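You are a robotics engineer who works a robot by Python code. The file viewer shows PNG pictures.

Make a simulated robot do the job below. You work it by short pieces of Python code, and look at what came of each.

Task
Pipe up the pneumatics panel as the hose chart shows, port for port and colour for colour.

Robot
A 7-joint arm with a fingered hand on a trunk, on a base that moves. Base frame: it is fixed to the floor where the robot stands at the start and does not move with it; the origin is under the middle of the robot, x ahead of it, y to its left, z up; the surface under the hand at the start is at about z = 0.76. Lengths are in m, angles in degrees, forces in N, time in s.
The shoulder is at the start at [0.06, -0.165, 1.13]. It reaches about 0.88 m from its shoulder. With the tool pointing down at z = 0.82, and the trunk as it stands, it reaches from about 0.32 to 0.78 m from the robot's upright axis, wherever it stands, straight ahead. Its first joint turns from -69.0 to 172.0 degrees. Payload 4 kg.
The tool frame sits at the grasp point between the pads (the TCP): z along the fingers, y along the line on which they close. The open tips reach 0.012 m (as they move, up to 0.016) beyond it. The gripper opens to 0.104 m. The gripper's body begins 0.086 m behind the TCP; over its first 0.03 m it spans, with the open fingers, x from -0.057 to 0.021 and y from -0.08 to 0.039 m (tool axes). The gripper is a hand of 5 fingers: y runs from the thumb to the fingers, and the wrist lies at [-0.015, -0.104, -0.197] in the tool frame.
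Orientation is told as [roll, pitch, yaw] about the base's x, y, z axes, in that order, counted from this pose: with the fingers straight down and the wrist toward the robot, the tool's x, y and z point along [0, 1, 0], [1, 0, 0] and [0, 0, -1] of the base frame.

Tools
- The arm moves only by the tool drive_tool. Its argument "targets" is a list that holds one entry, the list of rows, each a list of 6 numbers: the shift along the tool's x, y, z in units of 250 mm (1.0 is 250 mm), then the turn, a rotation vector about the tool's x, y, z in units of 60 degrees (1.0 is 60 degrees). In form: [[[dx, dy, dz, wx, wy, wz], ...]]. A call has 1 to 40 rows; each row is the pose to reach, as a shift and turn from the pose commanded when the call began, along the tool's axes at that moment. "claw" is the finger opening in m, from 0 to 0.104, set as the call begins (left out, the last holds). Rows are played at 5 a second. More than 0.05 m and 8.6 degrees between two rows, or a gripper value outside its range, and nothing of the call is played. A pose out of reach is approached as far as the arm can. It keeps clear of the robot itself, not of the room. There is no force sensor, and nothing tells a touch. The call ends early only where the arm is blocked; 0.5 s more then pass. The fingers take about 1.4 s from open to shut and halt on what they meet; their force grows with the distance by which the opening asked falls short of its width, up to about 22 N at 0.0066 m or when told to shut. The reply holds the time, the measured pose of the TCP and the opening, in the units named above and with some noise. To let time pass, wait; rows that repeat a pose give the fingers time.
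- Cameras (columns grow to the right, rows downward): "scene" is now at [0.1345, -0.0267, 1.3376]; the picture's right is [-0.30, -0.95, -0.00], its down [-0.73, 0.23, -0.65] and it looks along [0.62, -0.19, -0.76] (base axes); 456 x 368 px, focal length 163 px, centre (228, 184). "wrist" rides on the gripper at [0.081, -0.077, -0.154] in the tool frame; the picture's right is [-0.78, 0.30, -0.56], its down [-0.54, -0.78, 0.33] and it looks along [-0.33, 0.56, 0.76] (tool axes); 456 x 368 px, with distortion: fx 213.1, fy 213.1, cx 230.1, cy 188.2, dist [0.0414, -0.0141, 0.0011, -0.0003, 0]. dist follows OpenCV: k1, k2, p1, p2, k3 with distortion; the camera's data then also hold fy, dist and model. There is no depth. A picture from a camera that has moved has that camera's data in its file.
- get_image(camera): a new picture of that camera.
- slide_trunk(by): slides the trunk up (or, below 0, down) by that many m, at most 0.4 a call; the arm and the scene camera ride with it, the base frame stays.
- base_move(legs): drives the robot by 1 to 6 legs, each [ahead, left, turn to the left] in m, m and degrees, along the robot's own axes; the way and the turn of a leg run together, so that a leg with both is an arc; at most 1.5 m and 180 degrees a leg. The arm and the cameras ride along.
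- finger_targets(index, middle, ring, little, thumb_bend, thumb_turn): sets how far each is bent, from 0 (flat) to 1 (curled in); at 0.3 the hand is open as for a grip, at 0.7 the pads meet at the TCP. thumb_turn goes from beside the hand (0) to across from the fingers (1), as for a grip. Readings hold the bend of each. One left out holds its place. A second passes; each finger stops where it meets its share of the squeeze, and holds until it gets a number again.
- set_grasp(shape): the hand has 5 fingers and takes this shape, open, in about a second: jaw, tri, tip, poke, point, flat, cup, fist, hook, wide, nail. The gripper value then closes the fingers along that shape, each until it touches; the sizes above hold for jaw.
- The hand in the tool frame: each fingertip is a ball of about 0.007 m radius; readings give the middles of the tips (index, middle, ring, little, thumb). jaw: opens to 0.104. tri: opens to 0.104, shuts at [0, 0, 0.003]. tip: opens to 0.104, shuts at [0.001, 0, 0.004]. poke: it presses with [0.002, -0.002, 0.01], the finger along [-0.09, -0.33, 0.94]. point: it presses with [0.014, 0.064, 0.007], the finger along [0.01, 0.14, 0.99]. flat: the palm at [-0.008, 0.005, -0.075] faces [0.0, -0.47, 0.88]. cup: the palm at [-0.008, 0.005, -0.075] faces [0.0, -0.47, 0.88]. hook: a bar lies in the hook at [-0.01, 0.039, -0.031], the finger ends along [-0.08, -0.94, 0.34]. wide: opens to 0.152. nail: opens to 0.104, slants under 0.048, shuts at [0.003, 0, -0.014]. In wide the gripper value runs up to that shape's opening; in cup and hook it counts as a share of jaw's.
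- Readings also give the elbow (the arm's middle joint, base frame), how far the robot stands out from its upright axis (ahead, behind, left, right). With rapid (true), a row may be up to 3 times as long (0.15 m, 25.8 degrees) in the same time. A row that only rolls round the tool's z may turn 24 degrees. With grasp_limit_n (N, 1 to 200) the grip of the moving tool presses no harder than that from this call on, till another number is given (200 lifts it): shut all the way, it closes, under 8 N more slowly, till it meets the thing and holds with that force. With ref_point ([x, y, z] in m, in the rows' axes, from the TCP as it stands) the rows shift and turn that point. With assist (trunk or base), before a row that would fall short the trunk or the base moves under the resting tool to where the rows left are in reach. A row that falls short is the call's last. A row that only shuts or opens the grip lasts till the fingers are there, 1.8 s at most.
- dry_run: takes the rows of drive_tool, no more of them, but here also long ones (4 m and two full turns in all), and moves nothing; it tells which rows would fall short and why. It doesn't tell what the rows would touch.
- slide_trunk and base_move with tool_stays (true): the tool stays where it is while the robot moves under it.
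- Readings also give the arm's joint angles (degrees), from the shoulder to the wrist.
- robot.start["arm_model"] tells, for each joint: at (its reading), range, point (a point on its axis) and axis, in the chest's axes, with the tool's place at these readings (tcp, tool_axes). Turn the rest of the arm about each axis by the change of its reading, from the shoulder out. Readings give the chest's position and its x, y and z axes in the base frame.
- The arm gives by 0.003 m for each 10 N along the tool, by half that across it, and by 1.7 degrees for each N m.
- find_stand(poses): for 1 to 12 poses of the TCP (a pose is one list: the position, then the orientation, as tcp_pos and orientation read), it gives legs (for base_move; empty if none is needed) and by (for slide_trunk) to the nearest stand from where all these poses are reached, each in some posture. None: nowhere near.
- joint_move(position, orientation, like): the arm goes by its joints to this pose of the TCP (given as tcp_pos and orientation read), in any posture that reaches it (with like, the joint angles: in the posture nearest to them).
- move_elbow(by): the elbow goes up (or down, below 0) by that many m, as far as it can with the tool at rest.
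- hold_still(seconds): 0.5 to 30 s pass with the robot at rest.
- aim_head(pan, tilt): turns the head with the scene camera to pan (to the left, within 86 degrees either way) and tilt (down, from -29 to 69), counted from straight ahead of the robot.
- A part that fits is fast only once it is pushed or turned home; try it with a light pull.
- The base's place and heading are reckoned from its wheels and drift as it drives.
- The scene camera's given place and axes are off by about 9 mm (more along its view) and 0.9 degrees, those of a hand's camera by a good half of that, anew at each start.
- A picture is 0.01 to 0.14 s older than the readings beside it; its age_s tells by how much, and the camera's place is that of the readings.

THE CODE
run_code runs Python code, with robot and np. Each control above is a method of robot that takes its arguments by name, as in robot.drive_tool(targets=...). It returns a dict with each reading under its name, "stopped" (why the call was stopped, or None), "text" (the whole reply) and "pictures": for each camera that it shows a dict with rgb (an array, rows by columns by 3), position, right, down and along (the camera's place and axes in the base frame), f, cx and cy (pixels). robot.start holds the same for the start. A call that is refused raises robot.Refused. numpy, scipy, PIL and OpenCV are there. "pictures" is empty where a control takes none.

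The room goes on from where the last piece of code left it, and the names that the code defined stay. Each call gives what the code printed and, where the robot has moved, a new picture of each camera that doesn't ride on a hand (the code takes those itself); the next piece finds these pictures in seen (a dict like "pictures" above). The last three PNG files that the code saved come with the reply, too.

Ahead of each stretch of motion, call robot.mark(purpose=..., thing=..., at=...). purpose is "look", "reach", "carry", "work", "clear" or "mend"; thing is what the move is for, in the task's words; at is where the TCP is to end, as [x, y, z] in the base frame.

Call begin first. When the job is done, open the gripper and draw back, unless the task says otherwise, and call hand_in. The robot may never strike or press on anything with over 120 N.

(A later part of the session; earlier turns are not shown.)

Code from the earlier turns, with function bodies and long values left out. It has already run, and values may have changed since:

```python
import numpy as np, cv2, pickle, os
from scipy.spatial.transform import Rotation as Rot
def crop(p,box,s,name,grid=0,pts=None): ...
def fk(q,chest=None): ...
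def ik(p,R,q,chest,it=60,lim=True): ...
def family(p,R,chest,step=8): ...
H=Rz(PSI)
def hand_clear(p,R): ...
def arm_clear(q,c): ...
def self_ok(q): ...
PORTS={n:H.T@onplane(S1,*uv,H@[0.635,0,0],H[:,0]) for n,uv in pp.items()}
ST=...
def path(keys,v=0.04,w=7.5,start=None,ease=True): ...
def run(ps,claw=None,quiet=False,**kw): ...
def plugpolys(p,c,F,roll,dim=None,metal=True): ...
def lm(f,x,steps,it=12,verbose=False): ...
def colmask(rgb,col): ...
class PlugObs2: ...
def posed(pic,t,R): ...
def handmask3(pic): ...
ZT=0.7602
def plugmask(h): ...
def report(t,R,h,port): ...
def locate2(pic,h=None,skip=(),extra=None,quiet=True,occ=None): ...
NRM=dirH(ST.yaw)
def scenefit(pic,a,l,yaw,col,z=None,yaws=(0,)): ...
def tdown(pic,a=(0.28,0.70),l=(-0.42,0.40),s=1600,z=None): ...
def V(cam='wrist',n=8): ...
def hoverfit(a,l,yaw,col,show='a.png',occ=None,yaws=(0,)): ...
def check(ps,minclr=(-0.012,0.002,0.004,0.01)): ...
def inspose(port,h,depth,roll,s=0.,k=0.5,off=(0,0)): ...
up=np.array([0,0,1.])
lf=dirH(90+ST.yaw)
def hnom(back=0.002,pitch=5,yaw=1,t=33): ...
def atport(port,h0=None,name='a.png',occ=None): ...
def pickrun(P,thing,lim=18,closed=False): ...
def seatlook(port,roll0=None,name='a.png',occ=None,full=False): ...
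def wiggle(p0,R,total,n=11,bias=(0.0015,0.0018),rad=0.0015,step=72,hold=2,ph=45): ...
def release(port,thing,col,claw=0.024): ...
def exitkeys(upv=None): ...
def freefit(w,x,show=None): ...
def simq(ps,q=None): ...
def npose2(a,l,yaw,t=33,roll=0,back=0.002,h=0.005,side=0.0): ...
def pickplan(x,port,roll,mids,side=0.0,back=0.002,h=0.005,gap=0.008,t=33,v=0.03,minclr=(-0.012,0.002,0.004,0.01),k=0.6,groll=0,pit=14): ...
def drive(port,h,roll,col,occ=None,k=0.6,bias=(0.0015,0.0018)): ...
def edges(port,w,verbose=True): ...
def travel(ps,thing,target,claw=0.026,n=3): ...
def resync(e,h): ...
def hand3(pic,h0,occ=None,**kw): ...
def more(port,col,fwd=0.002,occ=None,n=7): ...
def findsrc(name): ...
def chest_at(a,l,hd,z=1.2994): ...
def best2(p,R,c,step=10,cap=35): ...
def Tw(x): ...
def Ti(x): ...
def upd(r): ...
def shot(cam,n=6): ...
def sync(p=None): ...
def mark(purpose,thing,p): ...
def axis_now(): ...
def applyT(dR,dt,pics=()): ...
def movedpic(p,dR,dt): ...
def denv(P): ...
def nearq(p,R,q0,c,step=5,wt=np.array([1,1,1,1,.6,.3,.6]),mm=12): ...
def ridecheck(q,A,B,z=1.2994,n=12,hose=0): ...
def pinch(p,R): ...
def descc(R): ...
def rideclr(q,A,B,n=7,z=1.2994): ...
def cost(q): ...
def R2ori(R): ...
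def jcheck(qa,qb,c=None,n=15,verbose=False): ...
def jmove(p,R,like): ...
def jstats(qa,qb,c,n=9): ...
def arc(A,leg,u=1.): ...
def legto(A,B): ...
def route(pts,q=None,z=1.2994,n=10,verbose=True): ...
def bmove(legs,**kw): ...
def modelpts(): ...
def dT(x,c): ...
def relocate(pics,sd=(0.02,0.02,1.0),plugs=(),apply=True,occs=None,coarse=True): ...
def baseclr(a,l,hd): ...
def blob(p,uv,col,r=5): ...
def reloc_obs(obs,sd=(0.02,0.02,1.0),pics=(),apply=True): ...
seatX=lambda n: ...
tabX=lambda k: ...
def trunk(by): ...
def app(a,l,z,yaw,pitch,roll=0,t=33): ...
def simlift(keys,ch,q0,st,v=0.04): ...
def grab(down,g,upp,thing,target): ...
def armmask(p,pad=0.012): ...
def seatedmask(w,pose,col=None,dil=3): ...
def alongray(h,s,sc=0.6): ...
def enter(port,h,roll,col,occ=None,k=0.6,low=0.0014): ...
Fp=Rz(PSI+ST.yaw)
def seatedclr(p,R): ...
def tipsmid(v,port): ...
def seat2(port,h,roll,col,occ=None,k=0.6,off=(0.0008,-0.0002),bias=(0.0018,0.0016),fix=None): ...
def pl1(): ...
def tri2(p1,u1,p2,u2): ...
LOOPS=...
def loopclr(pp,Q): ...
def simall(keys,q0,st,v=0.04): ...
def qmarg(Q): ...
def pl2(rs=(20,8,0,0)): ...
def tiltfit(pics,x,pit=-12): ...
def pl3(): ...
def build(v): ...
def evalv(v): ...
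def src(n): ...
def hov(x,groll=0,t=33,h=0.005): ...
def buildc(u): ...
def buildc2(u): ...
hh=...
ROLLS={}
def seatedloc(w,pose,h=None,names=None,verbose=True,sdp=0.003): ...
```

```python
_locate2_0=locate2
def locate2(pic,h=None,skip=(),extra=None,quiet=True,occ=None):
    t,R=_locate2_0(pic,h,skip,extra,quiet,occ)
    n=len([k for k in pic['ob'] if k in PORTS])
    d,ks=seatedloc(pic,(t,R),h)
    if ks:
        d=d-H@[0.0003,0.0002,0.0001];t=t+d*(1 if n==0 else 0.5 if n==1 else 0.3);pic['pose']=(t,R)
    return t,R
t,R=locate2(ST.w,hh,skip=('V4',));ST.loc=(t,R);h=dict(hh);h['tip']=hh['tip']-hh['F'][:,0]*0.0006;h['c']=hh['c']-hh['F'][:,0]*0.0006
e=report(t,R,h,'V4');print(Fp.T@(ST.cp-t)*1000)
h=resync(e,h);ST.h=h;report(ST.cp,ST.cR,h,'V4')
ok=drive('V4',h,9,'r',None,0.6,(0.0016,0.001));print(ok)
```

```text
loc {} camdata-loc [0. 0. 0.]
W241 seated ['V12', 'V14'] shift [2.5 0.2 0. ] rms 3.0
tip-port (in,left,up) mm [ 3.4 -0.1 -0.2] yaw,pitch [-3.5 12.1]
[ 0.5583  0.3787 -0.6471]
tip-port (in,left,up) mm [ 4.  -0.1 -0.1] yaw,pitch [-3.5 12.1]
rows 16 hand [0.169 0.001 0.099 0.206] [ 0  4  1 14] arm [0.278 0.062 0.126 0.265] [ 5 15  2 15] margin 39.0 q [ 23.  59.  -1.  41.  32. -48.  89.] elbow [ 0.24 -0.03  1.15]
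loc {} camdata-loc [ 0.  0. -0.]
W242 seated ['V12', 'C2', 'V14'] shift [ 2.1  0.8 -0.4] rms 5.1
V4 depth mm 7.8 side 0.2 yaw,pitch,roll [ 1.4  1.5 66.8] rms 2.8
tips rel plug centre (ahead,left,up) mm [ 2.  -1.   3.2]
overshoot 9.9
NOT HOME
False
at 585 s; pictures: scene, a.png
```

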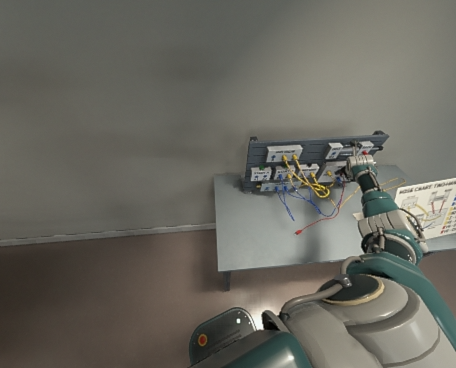

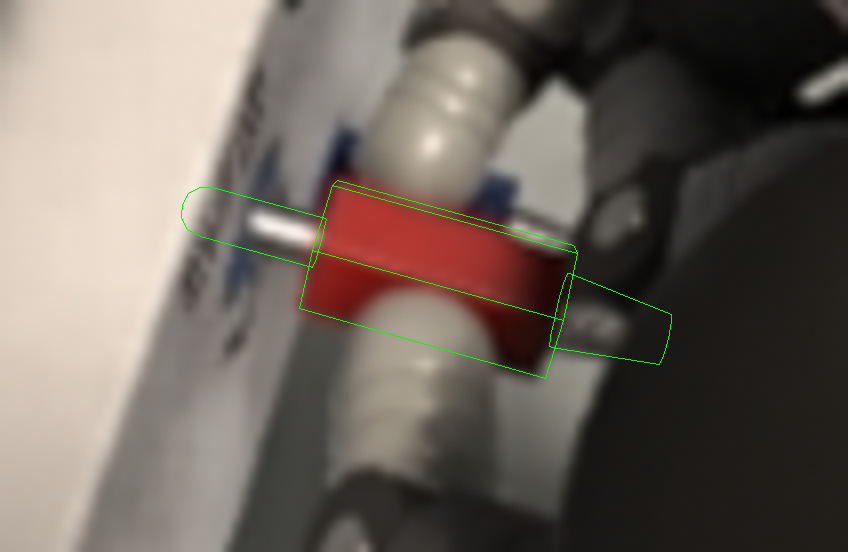

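```python
t,R=ST.loc;print('cmd-loc',(Fp.T@(ST.cp-t)*1000).round(1),np.degrees(Fp.T@Rot.from_matrix(ST.cR@R.T).as_rotvec()).round(1),tipsmid(ST.w,'V4'),ST.w['r']['opening'],ST.w['r']['fingertips'],ST.bias)
print(seatedclr(t,R),hand_clear(t,R),arm_clear(ST.q,ST.ch))
crop(ST.w,(0,0,456,368),2.5,'a.png');s=V('scene');crop(s,(280,120,420,250),7,'b.png')
```

```text
cmd-loc [9.9 1.  1.8] [-0.1 -0.1  0.3] (array([-18.2,  -1. ,   3.2]), 'hand yaw,pitch,roll', array([-0.3, -0.1,  9.1])) 0.0053 [[0.0034, 0.0097, -0.0116], [-0.009, -0.0022, -0.0595], [-0.0249, -0.0038, -0.0657], [-0.0363, -0.0045, -0.0698], [-0.0018, -0.0129, -0.0153]] None
{'V2': (6, 3.0), 'V14': (8, 13.9)} [0.1692 0.0013 0.1052 0.2157] [0.2797 0.0723 0.128  0.2751]
at 585 s; pictures: a.png, b.png
```

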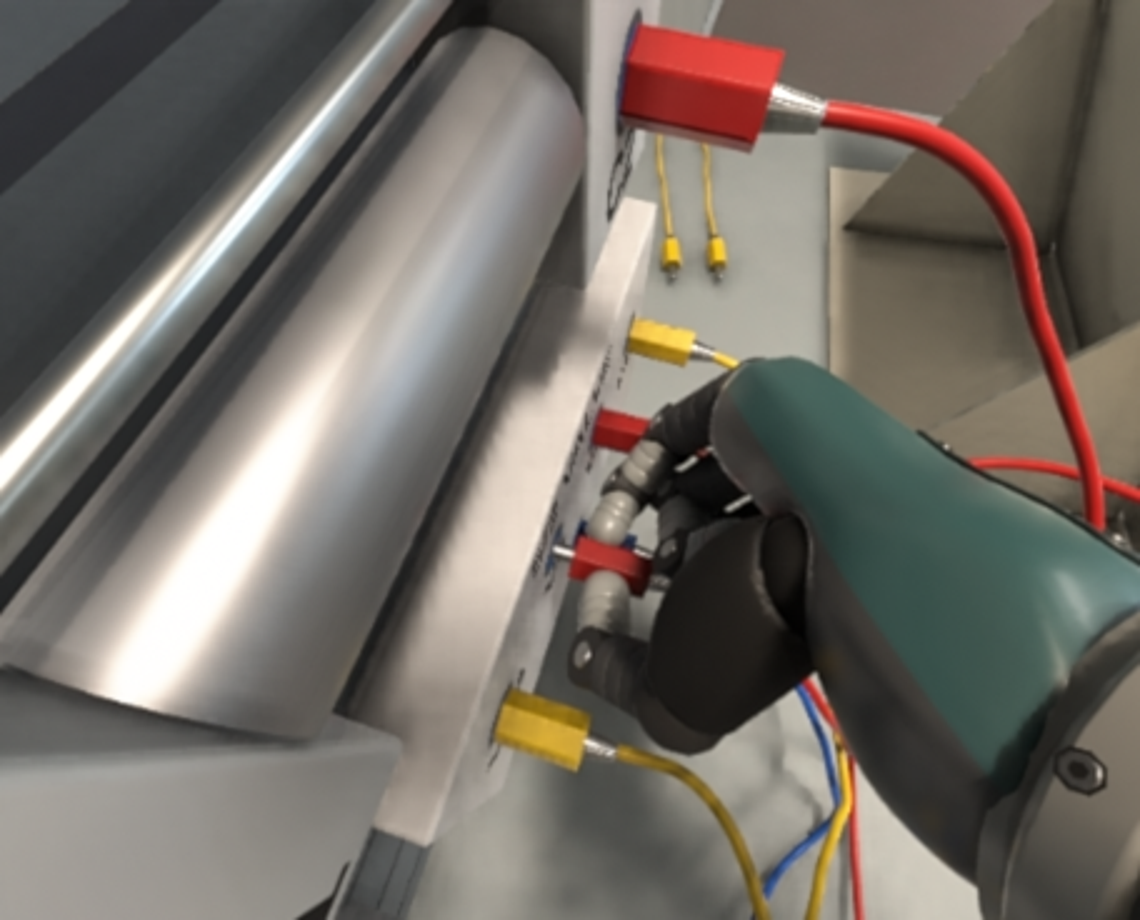

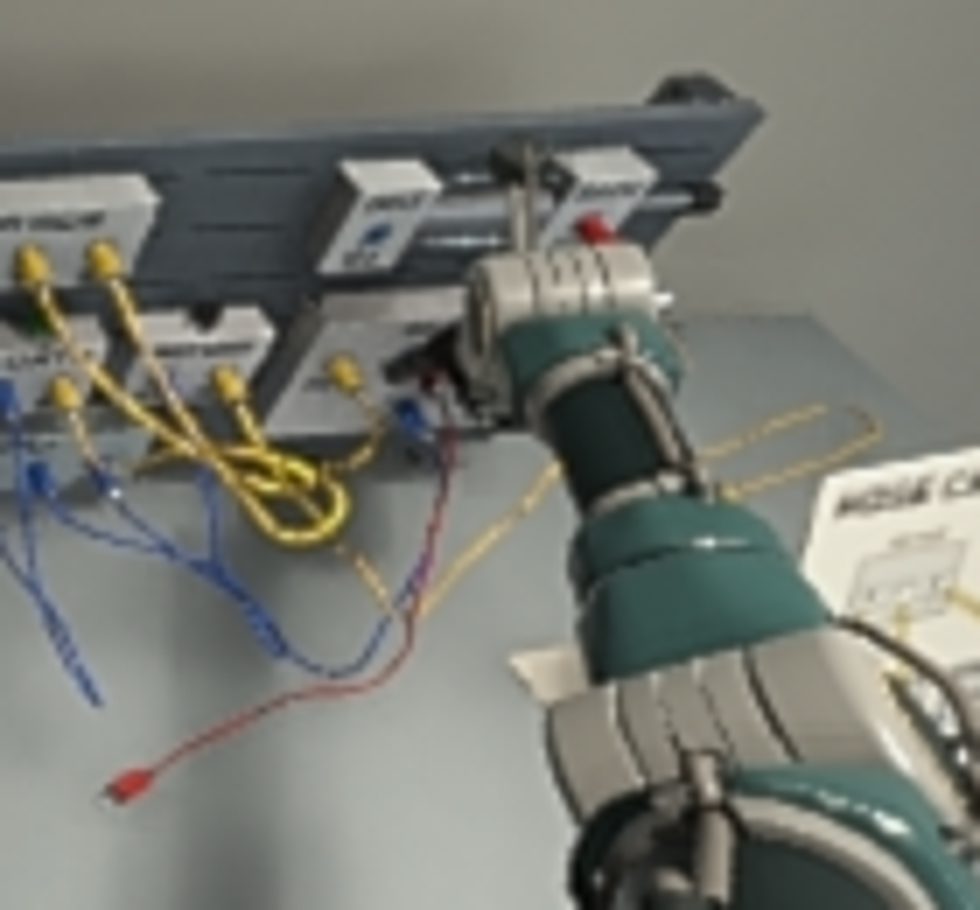

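```python
h0=hnom(0.004,0,0)
tg=inspose('V4',h0,0.0078,8,1,1,off=(-0.0006,0.0));print((Fp.T@(tg[0]-t)*1000).round(1),seatedclr(*tg),hand_clear(*tg).round(4))
fin=inspose('V4',h0,0.0155,8,1,1);print(seatedclr(*fin),hand_clear(*fin).round(4))
mark('mend','red plug in V4: grip it again on its axis',tg[0])
p1=t-NRM*0.0015
run([(ST.cp+(p1-ST.cp)*u,ST.cR) for u in(0.5,0.9,1)],quiet=True)
mid_=(p1+tg[0])/2
run([(p1,ST.cR),(p1,ST.cR),(mid_,tg[1]),tg,tg],claw=0.019,quiet=True)
xs_,e=seatlook('V4',None,full=True);print((Fp.T@(ST.cp-ST.loc[0])*1000).round(1),ST.w['r']['opening'])
```

```text
[-6.5  1.6 -4.4] {'V2': (1, 6.0), 'V14': (8, 11.9)} [0.1653 0.0028 0.1031 0.2227]
{'V2': (6, 4.9), 'V14': (8, 8.3)} [0.1653 0.0024 0.109  0.215 ]
loc {} camdata-loc [ 0.  0. -0.]
W244 seated ['V12', 'V14'] shift [ 3.1 -0.7  0.7] rms 3.6
V4 depth mm 8.4 side -0.1 yaw,pitch,roll [-0.1  4.3 65.2] rms 4.2
tips rel plug centre (ahead,left,up) mm [-3.7  1.6  2. ]
[-1.2 -2.2 -2.2] 0.0205
at 588 s; pictures: scene, a.png
```

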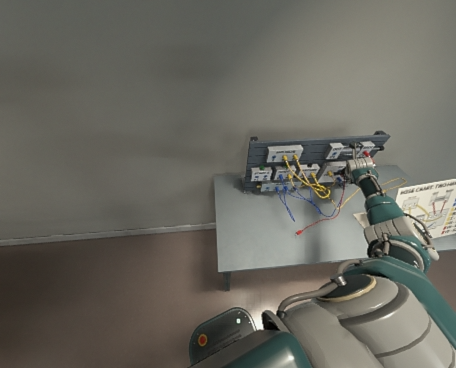

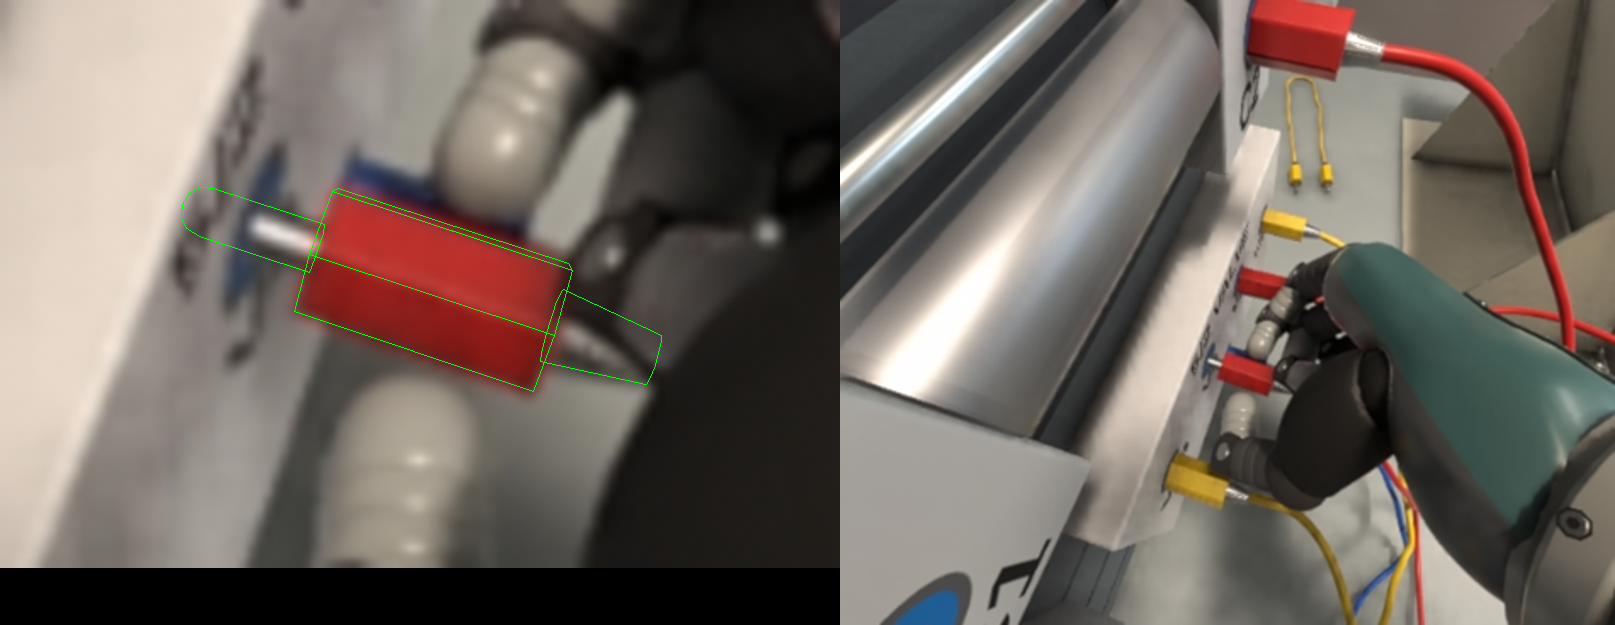

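```python
p2=ST.cp-up*0.002-lf*0.0008
run([(p2,ST.cR)]*2,quiet=True)
mark('work','push the red plug into V4',p2+NRM*0.007)
r=run([(p2,ST.cR)]*3,claw=0.0,grasp_limit_n=22,quiet=True);print(r['opening'])
xs_,e=seatlook('V4',None);print((Fp.T@(ST.cp-ST.loc[0])*1000).round(1))
if abs(e[2])<0.002 and r['opening']>0.006:
    ps=wiggle(ST.cp.copy(),ST.cR,0.0135,n=10,bias=(0.0012,0.0012),hold=1)
    run(ps,quiet=True);xs_,e=seatlook('V4',xs_[4]);print((Fp.T@(ST.cp-ST.loc[0])*1000).round(1));edges('V4',ST.w);edges('V14',ST.w)
```

```text
0.0099
loc {} camdata-loc [0. 0. 0.]
W245 seated ['V12', 'V14'] shift [1.9 1.8 0.7] rms 3.1
V4 depth mm 7.9 side -0.4 yaw,pitch,roll [1.2 2.5 6.3] rms 5.4
tips rel plug centre (ahead,left,up) mm [-3.7  0.8  0.5]
[ 0.5 -1.  -0.9]
loc {} camdata-loc [0. 0. 0.]
W246 seated ['V12', 'V14'] shift [2.5 0.8 1.3] rms 3.5
V4 depth mm 8.5 side -1.2 yaw,pitch,roll [4.3 1.6 6.1] rms 3.8
tips rel plug centre (ahead,left,up) mm [-2.9 -1.2  0.7]
[10.5  1.3 -1.1]
V4 W246 front, rear (chroma), front (luma) (np.float64(-5.9), np.float64(-31.9), np.float64(-0.1))
V14 W246 front, rear (chroma), front (luma) (np.float64(0.2), np.float64(-26.1), np.float64(0.4))
at 592 s; pictures: scene, a.png
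```

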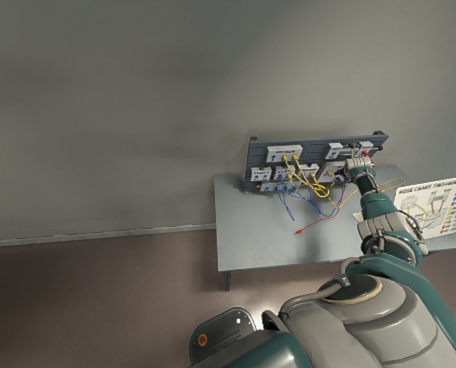

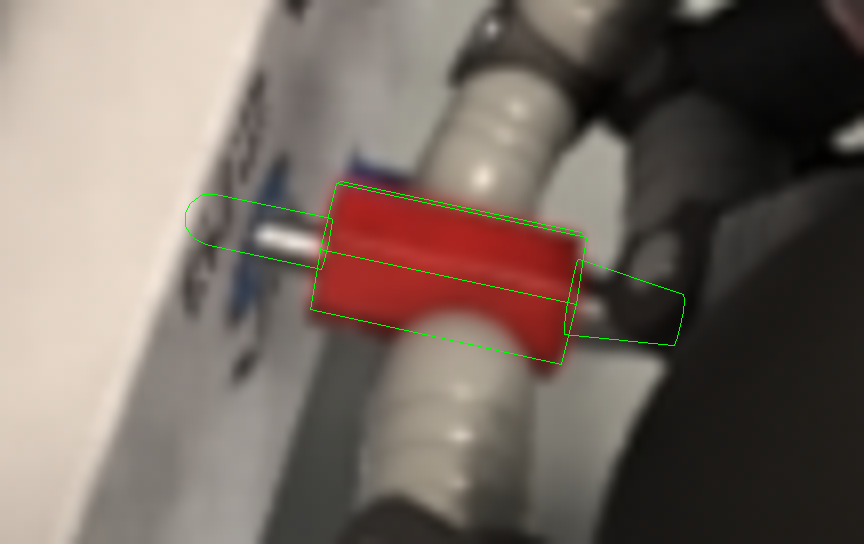

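```python
print(ST.w['r']['fingertips'],ST.w['r']['opening'])
ok=more('V4','r',fwd=-0.0005);print(ok,(Fp.T@(ST.cp-ST.loc[0])*1000).round(1))
```

```text
[[0.0028, 0.0109, -0.0136], [-0.0081, -0.0024, -0.0579], [-0.0256, -0.0033, -0.0662], [-0.0375, -0.0051, -0.0711], [-0.0002, -0.012, -0.017]] 0.0099
bias [0.003  0.0011]
loc {} camdata-loc [ 0. -0. -0.]
W247 seated ['V12', 'V14'] shift [1.7 0.5 0.2] rms 3.4
V4 depth mm 14.8 side -1.5 yaw,pitch,roll [ 0.1 -0.7  4.3] rms 2.9
tips rel plug centre (ahead,left,up) mm [-2.6  0.4  2.1]
overshoot 4.2
loc {} camdata-loc [ 0. -0. -0.]
W248 seated ['V12', 'V14'] shift [ 2.4 -0.3  0.4] rms 3.2
V4 depth mm 14.5 side -1.3 yaw,pitch,roll [-1.  -1.7  0.6] rms 3.2
tips rel plug centre (ahead,left,up) mm [-2.5  0.9  1. ]
pull load mm 3.3
V4 W248 front, rear (chroma), front (luma) (np.float64(-0.1), np.float64(-25.9), np.float64(0.7))
True [-3.3 -1.6 -1.6]
at 596 s; pictures: scene, a.png
```

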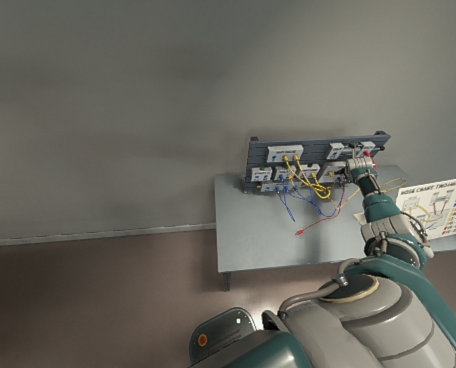

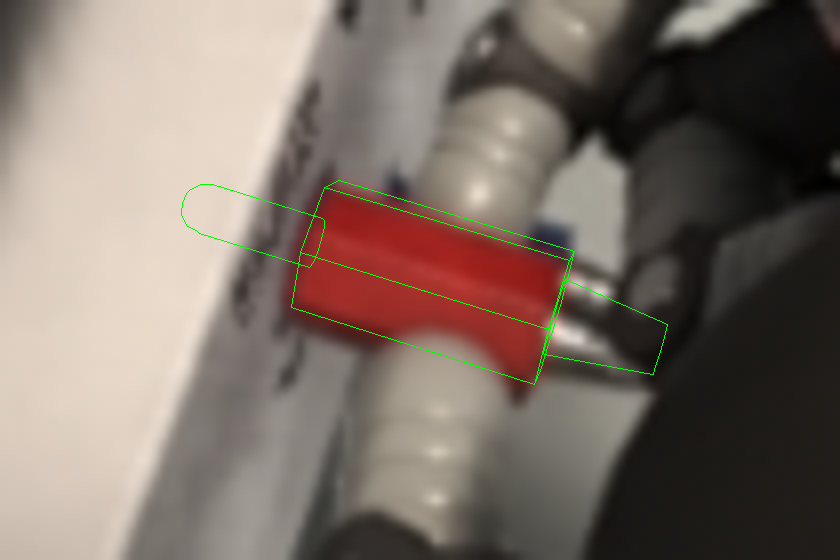

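```python
release('V4','red plug in V4','r',claw=0.024)
s=V('scene');tdown(s,a=(0.25,0.70),l=(-0.4,0.25),s=1600).save('a.png')
xb=scenefit(s,0.385,0.005,105,'r',yaws=(0,10,-10))
```

```text
scene fit [  0.4104  -0.0086 108.461 ] rms 3.8
at 597 s; pictures: scene, a.png
```

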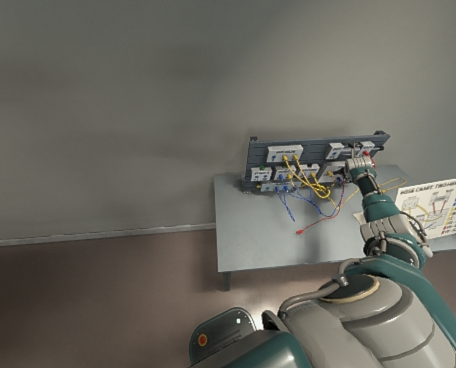

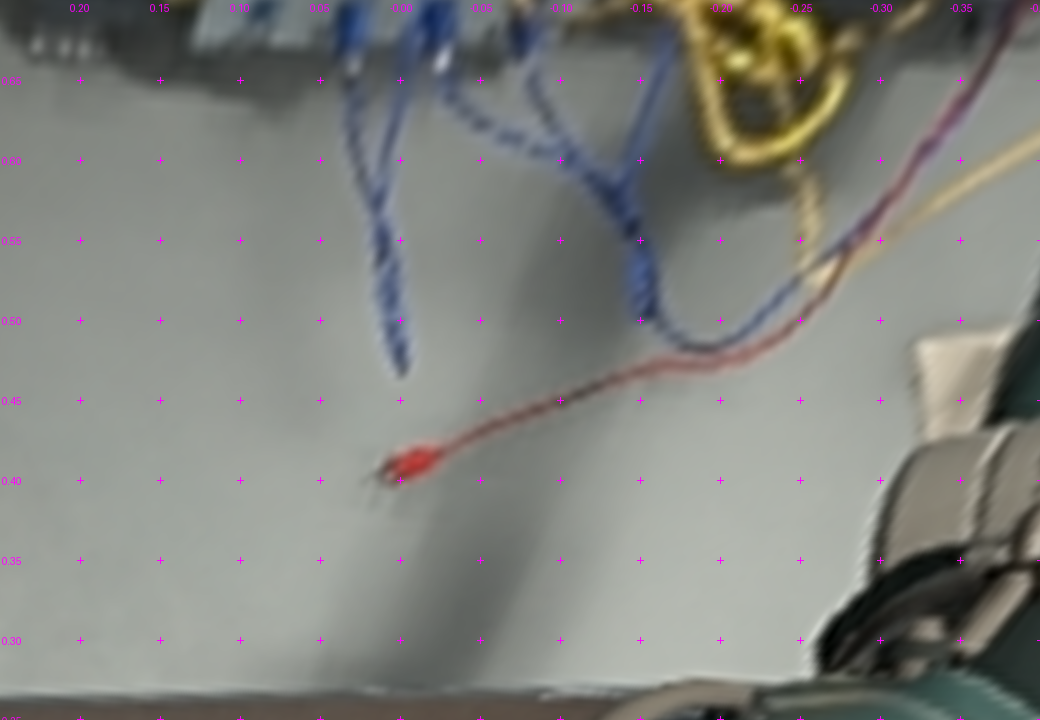

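```python
LOOPS['V4']=[[0.6,-0.242,0.935],[0.54,-0.235,0.91],[0.47,-0.2,0.83],[0.455,-0.14,0.775]]
LOOPS['V1']=[[0.6,-0.26,0.90],[0.53,-0.235,0.85],[0.475,-0.18,0.77],[0.55,-0.12,0.79],[0.6,-0.03,0.835]]
g=npose2(*xb)
for q in family(*g,ST.ch,15):
    if self_ok(q):print(q.round(),round(qmarg(q[None])),arm_clear(q,ST.ch).round(3),loopclr([g],[q]),(H.T@fk(q,ST.ch)[2][3]).round(2))
hv=hov(xb)
def buildr(u):
    ks=exitkeys()+[app(0.53,-0.225,1.01,u[0],u[1],u[2]),app(0.43,-0.15,1.0,u[3],u[4],u[5]),app(0.385,-0.06,0.925,u[6],u[7],u[8]),app(0.392,-0.015,0.84,u[9],u[10],u[11]),hv]
    ps=path(ks[:1],v=0.007,ease=False);ps+=path(ks[1:],v=0.04,w=8,ease=2,start=ps[-1]);return ps
ps=buildr([12,6,-2,42,10,-12,75,10,-14,98,4,-6]);check(ps,(-0.012,-0.001,0.004,0.01));Q,mg,dq=simq(ps);print(qmarg(Q),dq,loopclr(ps,Q));print(Q[::2].round())
```

```text
[-16.  48.  11.  52. -64.  62. 121.] 50 [0.089 0.2   0.129 0.439] {'R': (-0.003, 0)} [ 0.1  -0.03  1.08]
[-16.  48.  11.  52. 116. -62. -59.] 48 [0.089 0.2   0.129 0.439] {'R': (-0.003, 0)} [ 0.1  -0.03  1.08]
[-13.  42.  23.  52. -79.  68. 124.] 47 [0.089 0.2   0.129 0.439] {'R': (-0.003, 0)} [ 0.1  -0.01  1.05]
[-13.  42.  23.  52. 101. -68. -56.] 47 [0.089 0.2   0.129 0.439] {'R': (-0.003, 0)} [ 0.1  -0.01  1.05]
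[ -9.  37.  34.  52. -92.  75. 124.] 40 [0.089 0.2   0.129 0.439] {'R': (-0.003, 0)} [0.11 0.02 1.03]
[ -9.  37.  34.  52.  88. -75. -56.] 40 [0.089 0.2   0.129 0.439] {'R': (-0.003, 0)} [0.11 0.02 1.03]
[  -4.   32.   45.   52. -105.   81.  123.] 34 [0.089 0.2   0.129 0.439] {'R': (-0.003, 0)} [0.12 0.04 1.02]
[ -4.  32.  45.  52.  75. -81. -57.] 34 [0.089 0.2   0.129 0.439] {'R': (-0.003, 0)} [0.12 0.04 1.02]
[   1.   28.   56.   52. -119.   87.  121.] 28 [0.089 0.2   0.129 0.439] {'R': (-0.003, 0)} [0.14 0.07 1.01]
[  1.  28.  56.  52.  61. -87. -59.] 28 [0.089 0.2   0.129 0.439] {'R': (-0.003, 0)} [0.14 0.07 1.01]
[   8.   25.   67.   52. -132.   93.  117.] 22 [0.089 0.2   0.129 0.439] {'R': (-0.003, 0)} [0.16 0.09 1.  ]
[  8.  25.  67.  52.  48. -93. -63.] 22 [0.089 0.2   0.129 0.439] {'R': (-0.003, 0)} [0.16 0.09 1.  ]
[  14.   23.   78.   52. -146.   97.  112.] 18 [0.089 0.2   0.129 0.439] {'R': (-0.003, 0)} [0.19 0.11 1.  ]
[ 14.  23.  78.  52.  34. -97. -68.] 18 [0.089 0.2   0.129 0.439] {'R': (-0.003, 0)} [0.19 0.11 1.  ]
[  21.   22.   89.   52. -160.  100.  106.] 4 [0.089 0.2   0.129 0.439] {'R': (-0.003, 0)} [0.22 0.12 1.01]
[  21.   22.   89.   52.   20. -100.  -74.] 15 [0.089 0.2   0.129 0.439] {'R': (-0.003, 0)} [0.22 0.12 1.01]
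[  28.   22.  100.   52.    5. -102.  -81.] 13 [0.089 0.2   0.129 0.439] {'R': (-0.003, 0)} [0.24 0.13 1.03]
[  34.   24.  111.   52.  -10. -102.  -88.] 13 [0.089 0.2   0.129 0.439] {'R': (-0.003, 0)} [0.27 0.13 1.04]
[ 41.  27. 122.  52. 156. 100.  86.] 8 [0.089 0.2   0.129 0.439] {'R': (-0.003, 0)} [0.29 0.12 1.07]
[  41.   27.  122.   52.  -24. -100.  -94.] 15 [0.089 0.2   0.129 0.439] {'R': (-0.003, 0)} [0.29 0.12 1.07]
[ 46.  31. 133.  52. 141.  96.  80.] 14 [0.089 0.2   0.129 0.439] {'R': (-0.003, 0)} [0.31 0.11 1.09]
[  46.   31.  133.   52.  -39.  -96. -100.] 14 [0.089 0.2   0.129 0.439] {'R': (-0.003, 0)} [0.31 0.11 1.09]
[ 51.  35. 143.  52. 128.  91.  75.] 4 [0.089 0.2   0.129 0.439] {'R': (-0.003, 0)} [0.32 0.09 1.12]
[  51.   35.  143.   52.  -52.  -91. -105.] 4 [0.089 0.2   0.129 0.439] {'R': (-0.003, 0)} [0.32 0.09 1.12]
[  42.   70. -125.   52.   43.   54.   78.] 22 [0.089 0.2   0.129 0.439] {'R': (-0.003, 0)} [ 0.24 -0.05  1.19]
[  42.   70. -125.   52. -137.  -54. -102.] 22 [0.089 0.2   0.129 0.439] {'R': (-0.003, 0)} [ 0.24 -0.05  1.19]
[ 24.  72. -94.  52.  25.  51.  85.] 53 [0.089 0.2   0.129 0.439] {'R': (-0.003, 0)} [ 0.21 -0.06  1.18]
[  24.   72.  -94.   52. -155.  -51.  -95.] 9 [0.089 0.2   0.129 0.439] {'R': (-0.003, 0)} [ 0.21 -0.06  1.18]
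[  5.  71. -62.  52.   6.  49.  94.] 66 [0.089 0.2   0.129 0.439] {'R': (-0.003, 0)} [ 0.18 -0.07  1.17]
[ -8.  66. -36.  52. -13.  49. 103.] 58 [0.089 0.2   0.129 0.439] {'R': (-0.003, 0)} [ 0.15 -0.07  1.15]
[-15.  61. -17.  52. -31.  52. 111.] 51 [0.089 0.2   0.129 0.439] {'R': (-0.003, 0)} [ 0.13 -0.06  1.13]
[-15.  61. -17.  52. 149. -52. -69.] 15 [0.089 0.2   0.129 0.439] {'R': (-0.003, 0)} [ 0.13 -0.06  1.13]
[-16.  54.  -2.  52. -49.  56. 117.] 50 [0.089 0.2   0.129 0.439] {'R': (-0.003, 0)} [ 0.11 -0.05  1.1 ]
[-16.  54.  -2.  52. 131. -56. -63.] 33 [0.089 0.2   0.129 0.439] {'R': (-0.003, 0)} [ 0.11 -0.05  1.1 ]
rows 22 hand [0.023 0.003 0.053 0.218] [21  0  5  0] arm [0.113 0.074 0.129 0.277] [21  0 21  0] margin -104.0 q [-23.  57.   2.  58. -46.  54. 120.] elbow [ 0.1  -0.06  1.12]
0.0 48.369327299820114 {'B1': (0.045, 21), 'R': (0.005, 21), 'C2': (0.014, 3), 'Z': (0.026, 0), 'V4': (0.009, 0), 'V1': (0.034, 0)}
[[ 17.  60.   2.  46.  31. -49.  92.]
 [  7.  63.   7.  54.  34. -52.  96.]
 [-31.  63.  35.  78.  32. -49. 103.]
 [-47.  52.  50.  92.  33. -36.  91.]
 [-62.  46.  53.  99.  42. -18.  79.]
 [-66.  47.  51. 101.  13.   4. 107.]
 [-64.  42.  45.  95. -32.  22. 136.]
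 [-55.  44.  37.  86. -34.  37. 128.]
 [-47.  52.  25.  77. -38.  44. 124.]
 [-30.  57.   7.  63. -43.  52. 120.]
 [-23.  57.   2.  58. -46.  54. 120.]]
at 597 s; pictures: scene
```

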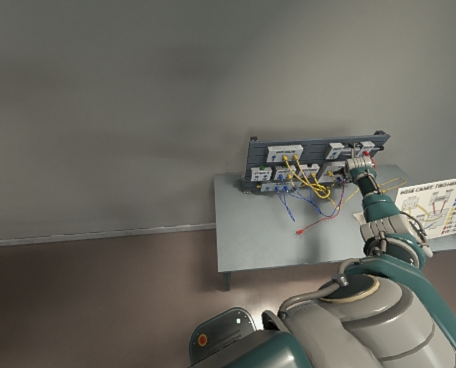

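```python
import time
def evalp(ps,q0=None,skip=(3,2),lw=1.0,lt=0.025):
    Q,mg,dq=simq(ps,None if q0 is None else q0.copy())
    if mg<0:return -100+mg*0.1,Q,dq
    a,b=skip;lc=loopclr(ps[a:len(ps)-b],Q[a:len(ps)-b]);hc=np.min([hand_clear(*x) for x in ps[a:len(ps)-b]],0);ac=np.min([arm_clear(q,ST.ch) for q in Q],0)
    sc=min(qmarg(Q),18)-0.7*max(dq-12,0)-lw*sum(max(0,lt-d)*400 for d,i in lc.values())-0.5*len(ps)-1000*np.clip(np.array([0.0,0.008,0.035,0.03])-np.minimum(hc,ac),0,None).sum()
    return sc,Q,dq
def search(bf,u0,sd,q0=None,T=40,seed=0,reg=0.25,**kw):
    rng=np.random.default_rng(seed);u0=np.array(u0,float);sd=np.array(sd,float);u=u0.copy()
    f=lambda u:evalp(bf(u),q0,**kw)[0]-reg*(((u-u0)/sd)**2).sum()**0.5
    best=f(u);t0=time.time();n=0
    while time.time()-t0<T:
        m=rng.random(len(u))<0.35;c=u+m*rng.normal(size=len(u))*sd*rng.choice([0.3,0.6,1]);s_=f(c);n+=1
        if s_>best:best,u=s_,c
    ps=bf(u);sc,Q,dq=evalp(ps,q0,**kw);print('n',n,'score',round(best,1),'u',u.round(3).tolist());print('rows',len(ps),'marg',round(qmarg(Q)),'dq',round(dq),loopclr(ps,Q));print(Q[::2].round());return u,ps,Q
def buildr(u):
    ks=exitkeys()+[app(0.54,-0.215,1.01,u[0],u[1],u[2]),app(u[12],u[13],u[14],u[3],u[4],u[5]),app(u[15],u[16],u[17],u[6],u[7],u[8]),app(0.395,u[18],0.835,u[9],u[10],u[11]),hv]
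    ps=path(ks[:1],v=0.007,ease=False);ps+=path(ks[1:],v=0.04,w=8,ease=2,start=ps[-1]);return ps
u,ps,Q=search(buildr,[14,4,2,50,4,-5,82,4,-6,100,2,-3,0.45,-0.12,1.01,0.395,-0.04,0.93,-0.008],[8,8,8]*4+[0.015,0.02,0.015]*2+[0.01],T=50)
```

```text
n 347 score -8.1 u [13.075, -13.709, 7.127, 46.995, -0.917, -2.249, 63.482, 7.327, -9.632, 96.053, -2.013, 0.836, 0.451, -0.141, 1.006, 0.41, -0.042, 0.95, 0.005]
rows 23 marg 19 dq 16 {'B1': (0.03, 18), 'R': (0.005, 22), 'C2': (0.015, 3), 'Z': (0.026, 0), 'V4': (0.009, 0), 'V1': (0.034, 0)}
[[ 17.  60.   2.  46.  31. -49.  92.]
 [  7.  63.   7.  55.  34. -52.  96.]
 [-17.  71.  23.  69.  44. -62.  92.]
 [-35.  63.  44.  84.  45. -64.  77.]
 [-42.  52.  54.  93.  51. -55.  59.]
 [-47.  43.  58.  98.  66. -45.  37.]
 [-47.  34.  53. 104.  78. -37.  19.]
 [-45.  31.  47. 100.  94. -37.  -8.]
 [-43.  37.  40.  94.  95. -45. -17.]
 [-33.  42.  31.  79. 101. -55. -34.]
 [-20.  44.  24.  60. 105. -65. -51.]
 [-19.  45.  23.  58. 105. -66. -53.]]
at 597 s; pictures: none, as the robot has not moved
```

```python
check(ps,(-0.012,-0.001,0.004,0.01));print([seatedclr(*p) for p in ps[:7]])
if ST.ok:
    travel(ps,'red plug for C1',g[0],claw=0.026,n=3)
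    x=hoverfit(*xb,'r');w=ST.views['W%d'%ST.n];print(freefit(w,x))
```

```text
rows 23 hand [0.023 0.003 0.064 0.218] [22  0  4  0] arm [0.113 0.074 0.129 0.277] [22  0 22  0] margin 19.0 q [-19.  45.  23.  58. 105. -66. -53.] elbow [ 0.08 -0.02  1.07]
[{'V2': (6, 6.8), 'V14': (8, 13.0), 'V4': (0, 5.3)}, {'V2': (6, 9.4), 'V4': (0, 11.3)}, {}, {}, {}, {}, {}]
t 602.7 tcpH [ 0.4051 -0.0089  0.7776] err mm [-0.9 -2.1  1.5] deg [ 0.22 -0.03  0.08] open 0.0256 q [-18.  42.  26.  58. 101. -68. -52.] elbowH [ 0.099 -0.01   1.059] chest [0.0853, 0.3585, 1.2999] stopped None
   tips [0.0019, 0.0197, -0.0133] [0.0028, -0.0214, -0.0144] arm clr [0.113 0.206 0.129 0.446]
hover fit [  0.4095  -0.0079 111.8513  -5.4239] rms 3.0
free [ 0.4108 -0.007   0.7624] dz -3.5 yaw 112.7 pitch 1.0 roll 55 rms 2.9
(array([  0.4108,  -0.007 , 112.7214]), np.float64(-0.003468813054269826))
at 603 s; pictures: scene, a.png
```

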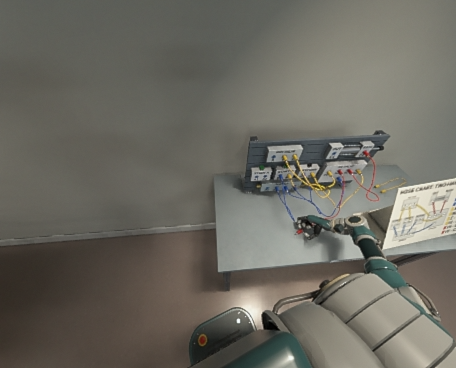

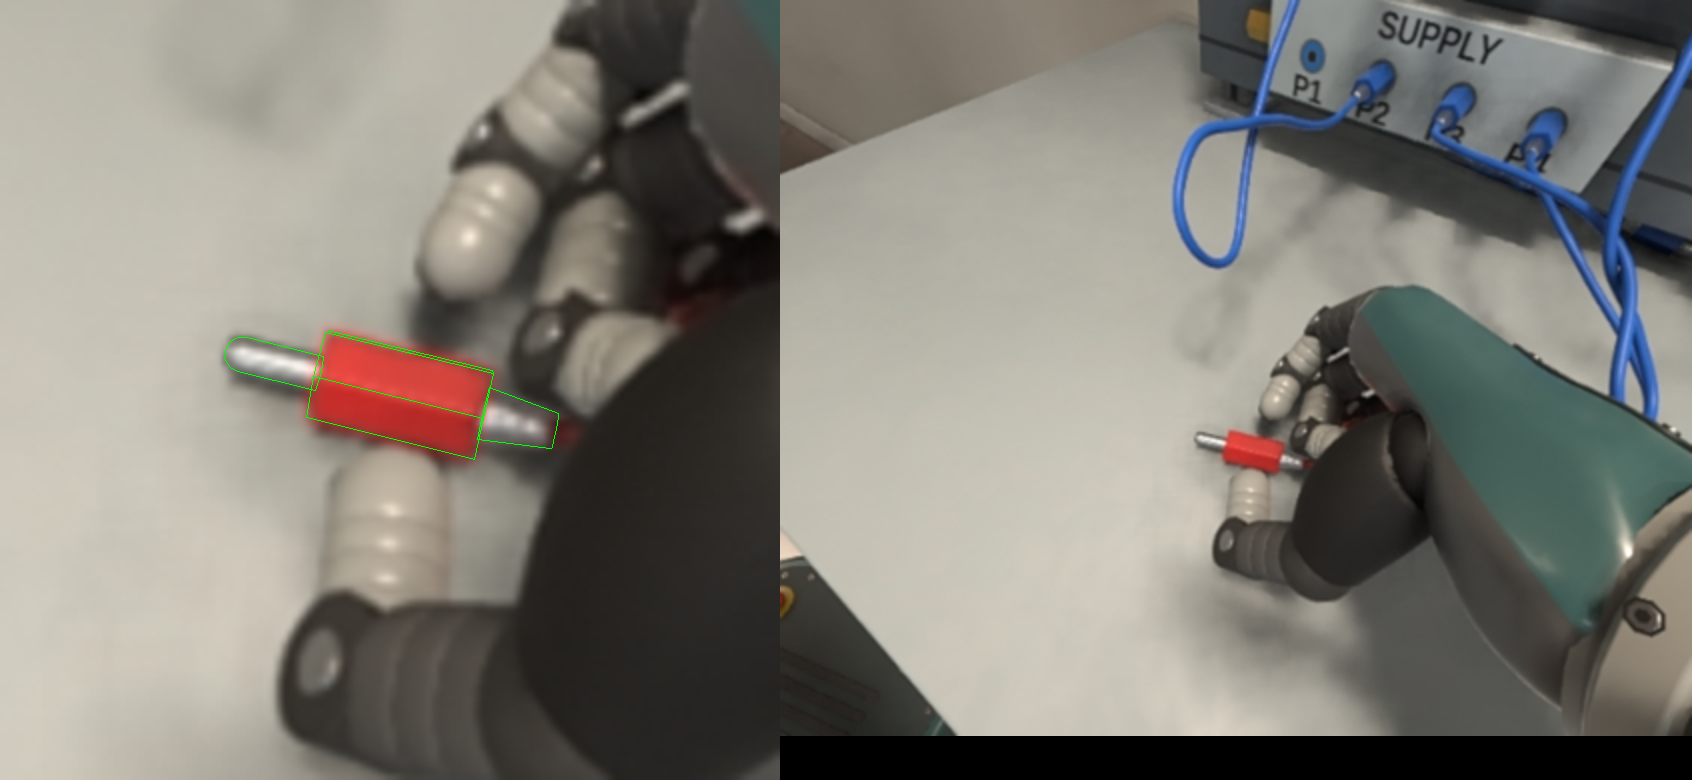

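```python
x=np.array([0.4098,-0.0076,112.0]);g=npose2(*x,h=0.004);st=(g[0]+[0,0,0.014],g[1]);q0=ik(*st,ST.q.copy(),ST.ch)[0]
for roll in(0,6,12):
    e_=inspose('C1',hnom(0.003,10,0),-0.008,roll,0,0.6);f_=inspose('C1',hnom(0.003,10,0),0.0151,roll,1,1);q=nearq(*e_,np.array([0,50,10,70,30,-60,90.]),ST.ch);print(roll,q.round(),hand_clear(*f_).round(3),seatedclr(*f_))
endC1=inspose('C1',hnom(0.003,10,0),-0.008,5,0,0.6)
def kc(u):return [app(0.398,u[18],0.84,u[0],u[1],u[2]),app(u[12],u[13],u[14],u[3],u[4],u[5]),app(u[15],u[16],u[17],u[6],u[7],u[8]),app(0.555,-0.155,1.06,u[9],u[10],u[11])]
bf=lambda u:path(kc(u)+[endC1],v=0.035,w=7.9,ease=2,start=st)
u,ps,Q=search(bf,[98,0,0,65,7,-8,38,4,-3,8,-2,3,0.405,-0.045,0.95,0.46,-0.12,1.04,0.0],[8,4,8]*4+[0.015,0.02,0.015]*2+[0.01],q0=q0,T=45)
```

```text
0 [  5.  60.  16.  81.  17. -78.  99.] [0.284 0.013 0.172 0.215] {}
6 [  6.  60.  18.  79.  23. -79.  97.] [0.281 0.013 0.169 0.215] {}
12 [  8.  60.  20.  76.  29. -79.  95.] [0.278 0.013 0.166 0.215] {}
n 406 score 6.5 u [86.671, -0.114, 1.834, 61.869, 6.547, -9.5, 39.939, 5.474, -5.466, 6.142, 0.214, -2.521, 0.425, -0.035, 0.97, 0.46, -0.131, 0.991, -0.003]
rows 20 marg 20 dq 13 {'B1': (0.039, 2), 'R': (0.004, 0), 'Z': (0.025, 5)}
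[[-17.  42.  25.  59. 100. -67. -51.]
 [-31.  39.  32.  78.  97. -54. -29.]
 [-42.  36.  40.  94.  92. -44. -10.]
 [-45.  33.  47. 103.  87. -37.   3.]
 [-46.  34.  51. 106.  70. -34.  28.]
 [-40.  37.  54. 101.  57. -39.  44.]
 [-30.  39.  52. 103.  33. -54.  67.]
 [-16.  46.  43. 101.  17. -71.  84.]
 [  3.  54.  26.  85.  16. -80.  93.]
 [  9.  55.  21.  79.  17. -80.  93.]]
at 603 s; pictures: none, as the robot has not moved
```

```python
u[17]=1.012
P=pickplan(x,'C1',5,kc(u),h=0.004,v=0.035,pit=10)
Q1,mg,dq=simq(P['down']+P['up']+P['carry']);print(qmarg(Q1),dq)
def tipsz():
    ft=np.array(ST.r['fingertips']);return ((ST.p+ft[[0,4]]@ST.R.T)[:,2]-ZT).round(4)
if ST.ok:
    run(P['down'],quiet=True);print('tips over bench',tipsz())
    r=run([P['g']]*4,claw=0.0,grasp_limit_n=5,quiet=True);print('closed to',r['opening'],tipsz())
    if r['opening']>0.0095 and pickrun(P,'red plug to C1',closed=True):
        h=atport('C1');print(tipsmid(ST.w,'C1'))
```

```text
rows 24 hand [-0.002  0.035  0.123  0.227] [ 1 23 15 23] arm [0.088 0.137 0.125 0.286] [ 1 23  1 23] margin 19.0 q [  7.  58.  19.  79.  20. -79.  96.] elbow [ 0.19 -0.04  1.13]
19.54812577257161 13.808898771199674
tips over bench [0.0079 0.0081]
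closed to 0.0124 [0.0084 0.0073]
lifted 0.0099
t 610.8 tcpH [ 0.6111 -0.1571  1.0353] err mm [0.8 0.  1.5] deg [ 0.   -0.2  -0.11] open 0.008 q [  7.  56.  22.  81.  18. -80.  94.] elbowH [ 0.209 -0.027  1.119] chest [0.087, 0.3569, 1.3003] stopped None
   tips [0.0029, 0.0098, -0.0139] [0.0014, -0.0139, -0.0138] arm clr [0.303 0.141 0.263 0.289]
in hand: c mm [ 3.1  0.  -0.7] yaw,pitch,roll [  2.8   9.8 -18.3] ray shift 0.4 rms 3.8 tip [31.2  3.2  3.7] px [205.1 211.4]
loc {'C1': 0.1} camdata-loc [-1.   0.7 -0.5]
W251 seated ['P4', 'R1', 'R2', 'C2', 'V4'] shift [0.  1.1 0.6] rms 6.3
tip-port (in,left,up) mm [-7.9  5.  -0.8] yaw,pitch [2.3 6.3]
(array([-38.9,   3.8,  -3. ]), 'hand yaw,pitch,roll', array([ 0.4, -3.7,  5. ]))
at 611 s; pictures: scene, a.png
```

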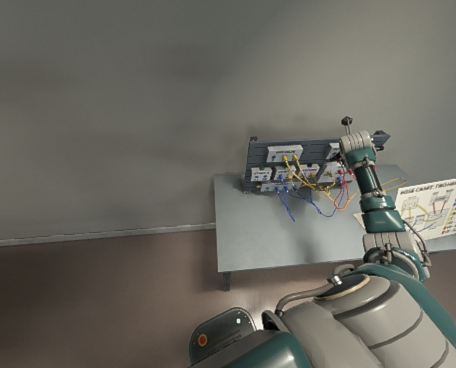

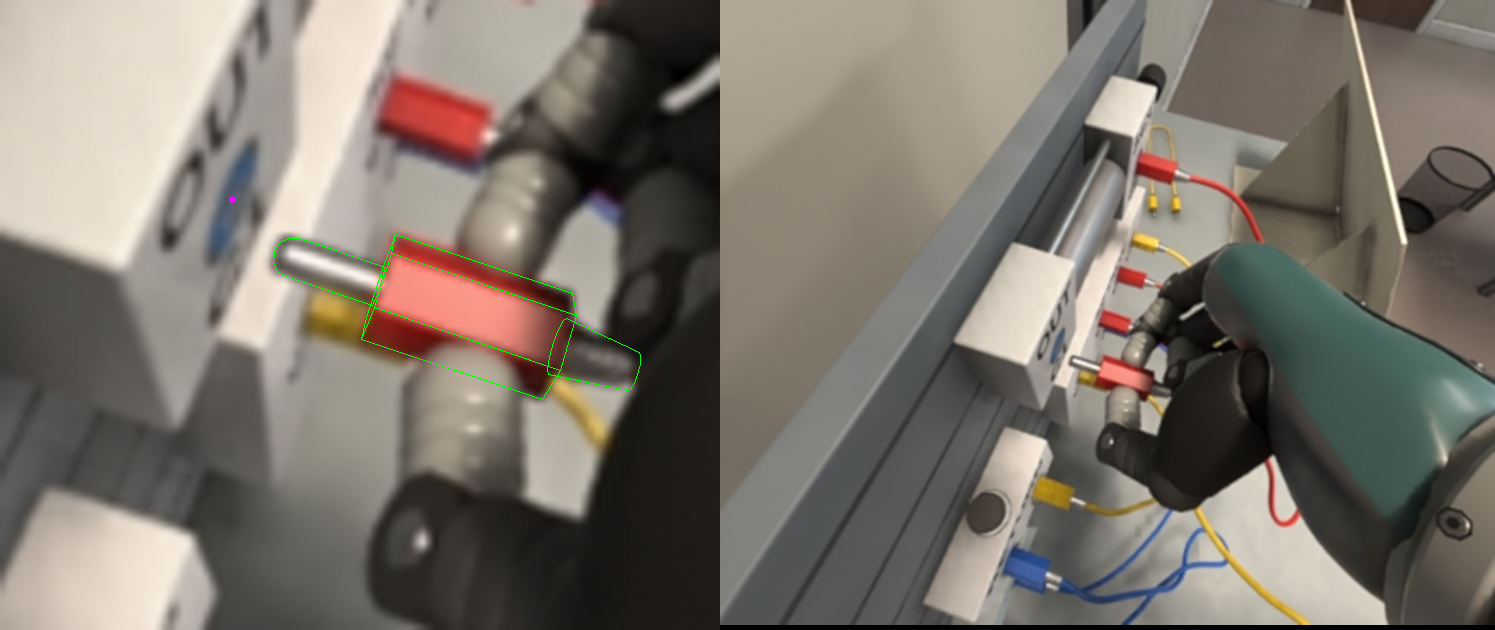

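```python
ok=seat2('C1',h,5,'r',off=(0.0005,-0.0002),bias=(0.0023,0.0016),fix=True);print(ok)
if ok:edges('C1',ST.w)
```

```text
tip-port (in,left,up) mm [-7.9  5.  -0.8] yaw,pitch [2.3 6.3]
rows 2 hand [0.281 0.03  0.16  0.222] [0 1 0 1] arm [0.303 0.134 0.263 0.281] [0 1 0 1] margin 35.0 q [  9.  56.  20.  79.  17. -80.  95.] elbow [ 0.2  -0.03  1.12]
loc {'C1': 0.0} camdata-loc [-0.7  0.4 -0.3]
W252 seated ['P4', 'R1', 'R2', 'C2', 'V4'] shift [0.  1.  0.4] rms 5.7
tip-port (in,left,up) mm [-3.8  1.4  0.5] yaw,pitch [1.4 6.2]
(array([-34.8,   0.6,  -1.7]), 'hand yaw,pitch,roll', array([-0.5, -3.7,  5. ]))
rows 6 hand [0.282 0.022 0.16  0.213] [0 4 0 4] arm [0.304 0.128 0.263 0.273] [0 4 0 4] margin 35.0 q [ 12.  56.  18.  77.  17. -80.  94.] elbow [ 0.21 -0.03  1.12]
in hand: c mm [ 2.7 -0.1 -0.1] yaw,pitch,roll [  3.3   7.9 -18. ] ray shift -0.4 rms 3.4 tip [30.5  3.5  3.8] px [205.7 211.9]
loc {} camdata-loc [ 0. -0.  0.]
W253 seated ['P4', 'R1', 'R2', 'C2'] shift [ 1.1  0.9 -0.2] rms 5.0
tip-port (in,left,up) mm [ 2.9  0.4 -0.2] yaw,pitch [1.6 4. ]
(array([-27.6,  -0.3,  -1.9]), 'hand yaw,pitch,roll', array([-1. , -4.2,  4.6])) cmd-loc [1.  0.4 0.1]
rows 16 hand [0.28  0.004 0.163 0.206] [ 5 15  0 14] arm [0.299 0.12  0.259 0.265] [ 2 14  2 15] margin 37.0 q [ 15.  55.  16.  74.  16. -75.  95.] elbow [ 0.22 -0.02  1.12]
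loc {} camdata-loc [0. 0. 0.]
W254 seated ['R1', 'R2', 'C2'] shift [1.1 0.7 1.1] rms 4.6
C1 depth mm 14.8 side 0.5 yaw,pitch,roll [ -0.5  -0.7 -13.7] rms 3.0
tips rel plug centre (ahead,left,up) mm [-1.   0.1  1.1]
overshoot 7.6
loc {} camdata-loc [ 0. -0. -0.]
W255 seated ['R1', 'R2', 'C2'] shift [ 0.5  1.1 -0.1] rms 4.6
C1 depth mm 14.6 side 0.5 yaw,pitch,roll [ -0.9   1.  -15.4] rms 3.1
tips rel plug centre (ahead,left,up) mm [-3.   1.1  0.3]
pull load mm 1.6
True
C1 W255 front, rear (chroma), front (luma) (np.float64(-0.2), np.float64(-26.6), np.float64(-0.1))
at 619 s; pictures: scene, a.png
```

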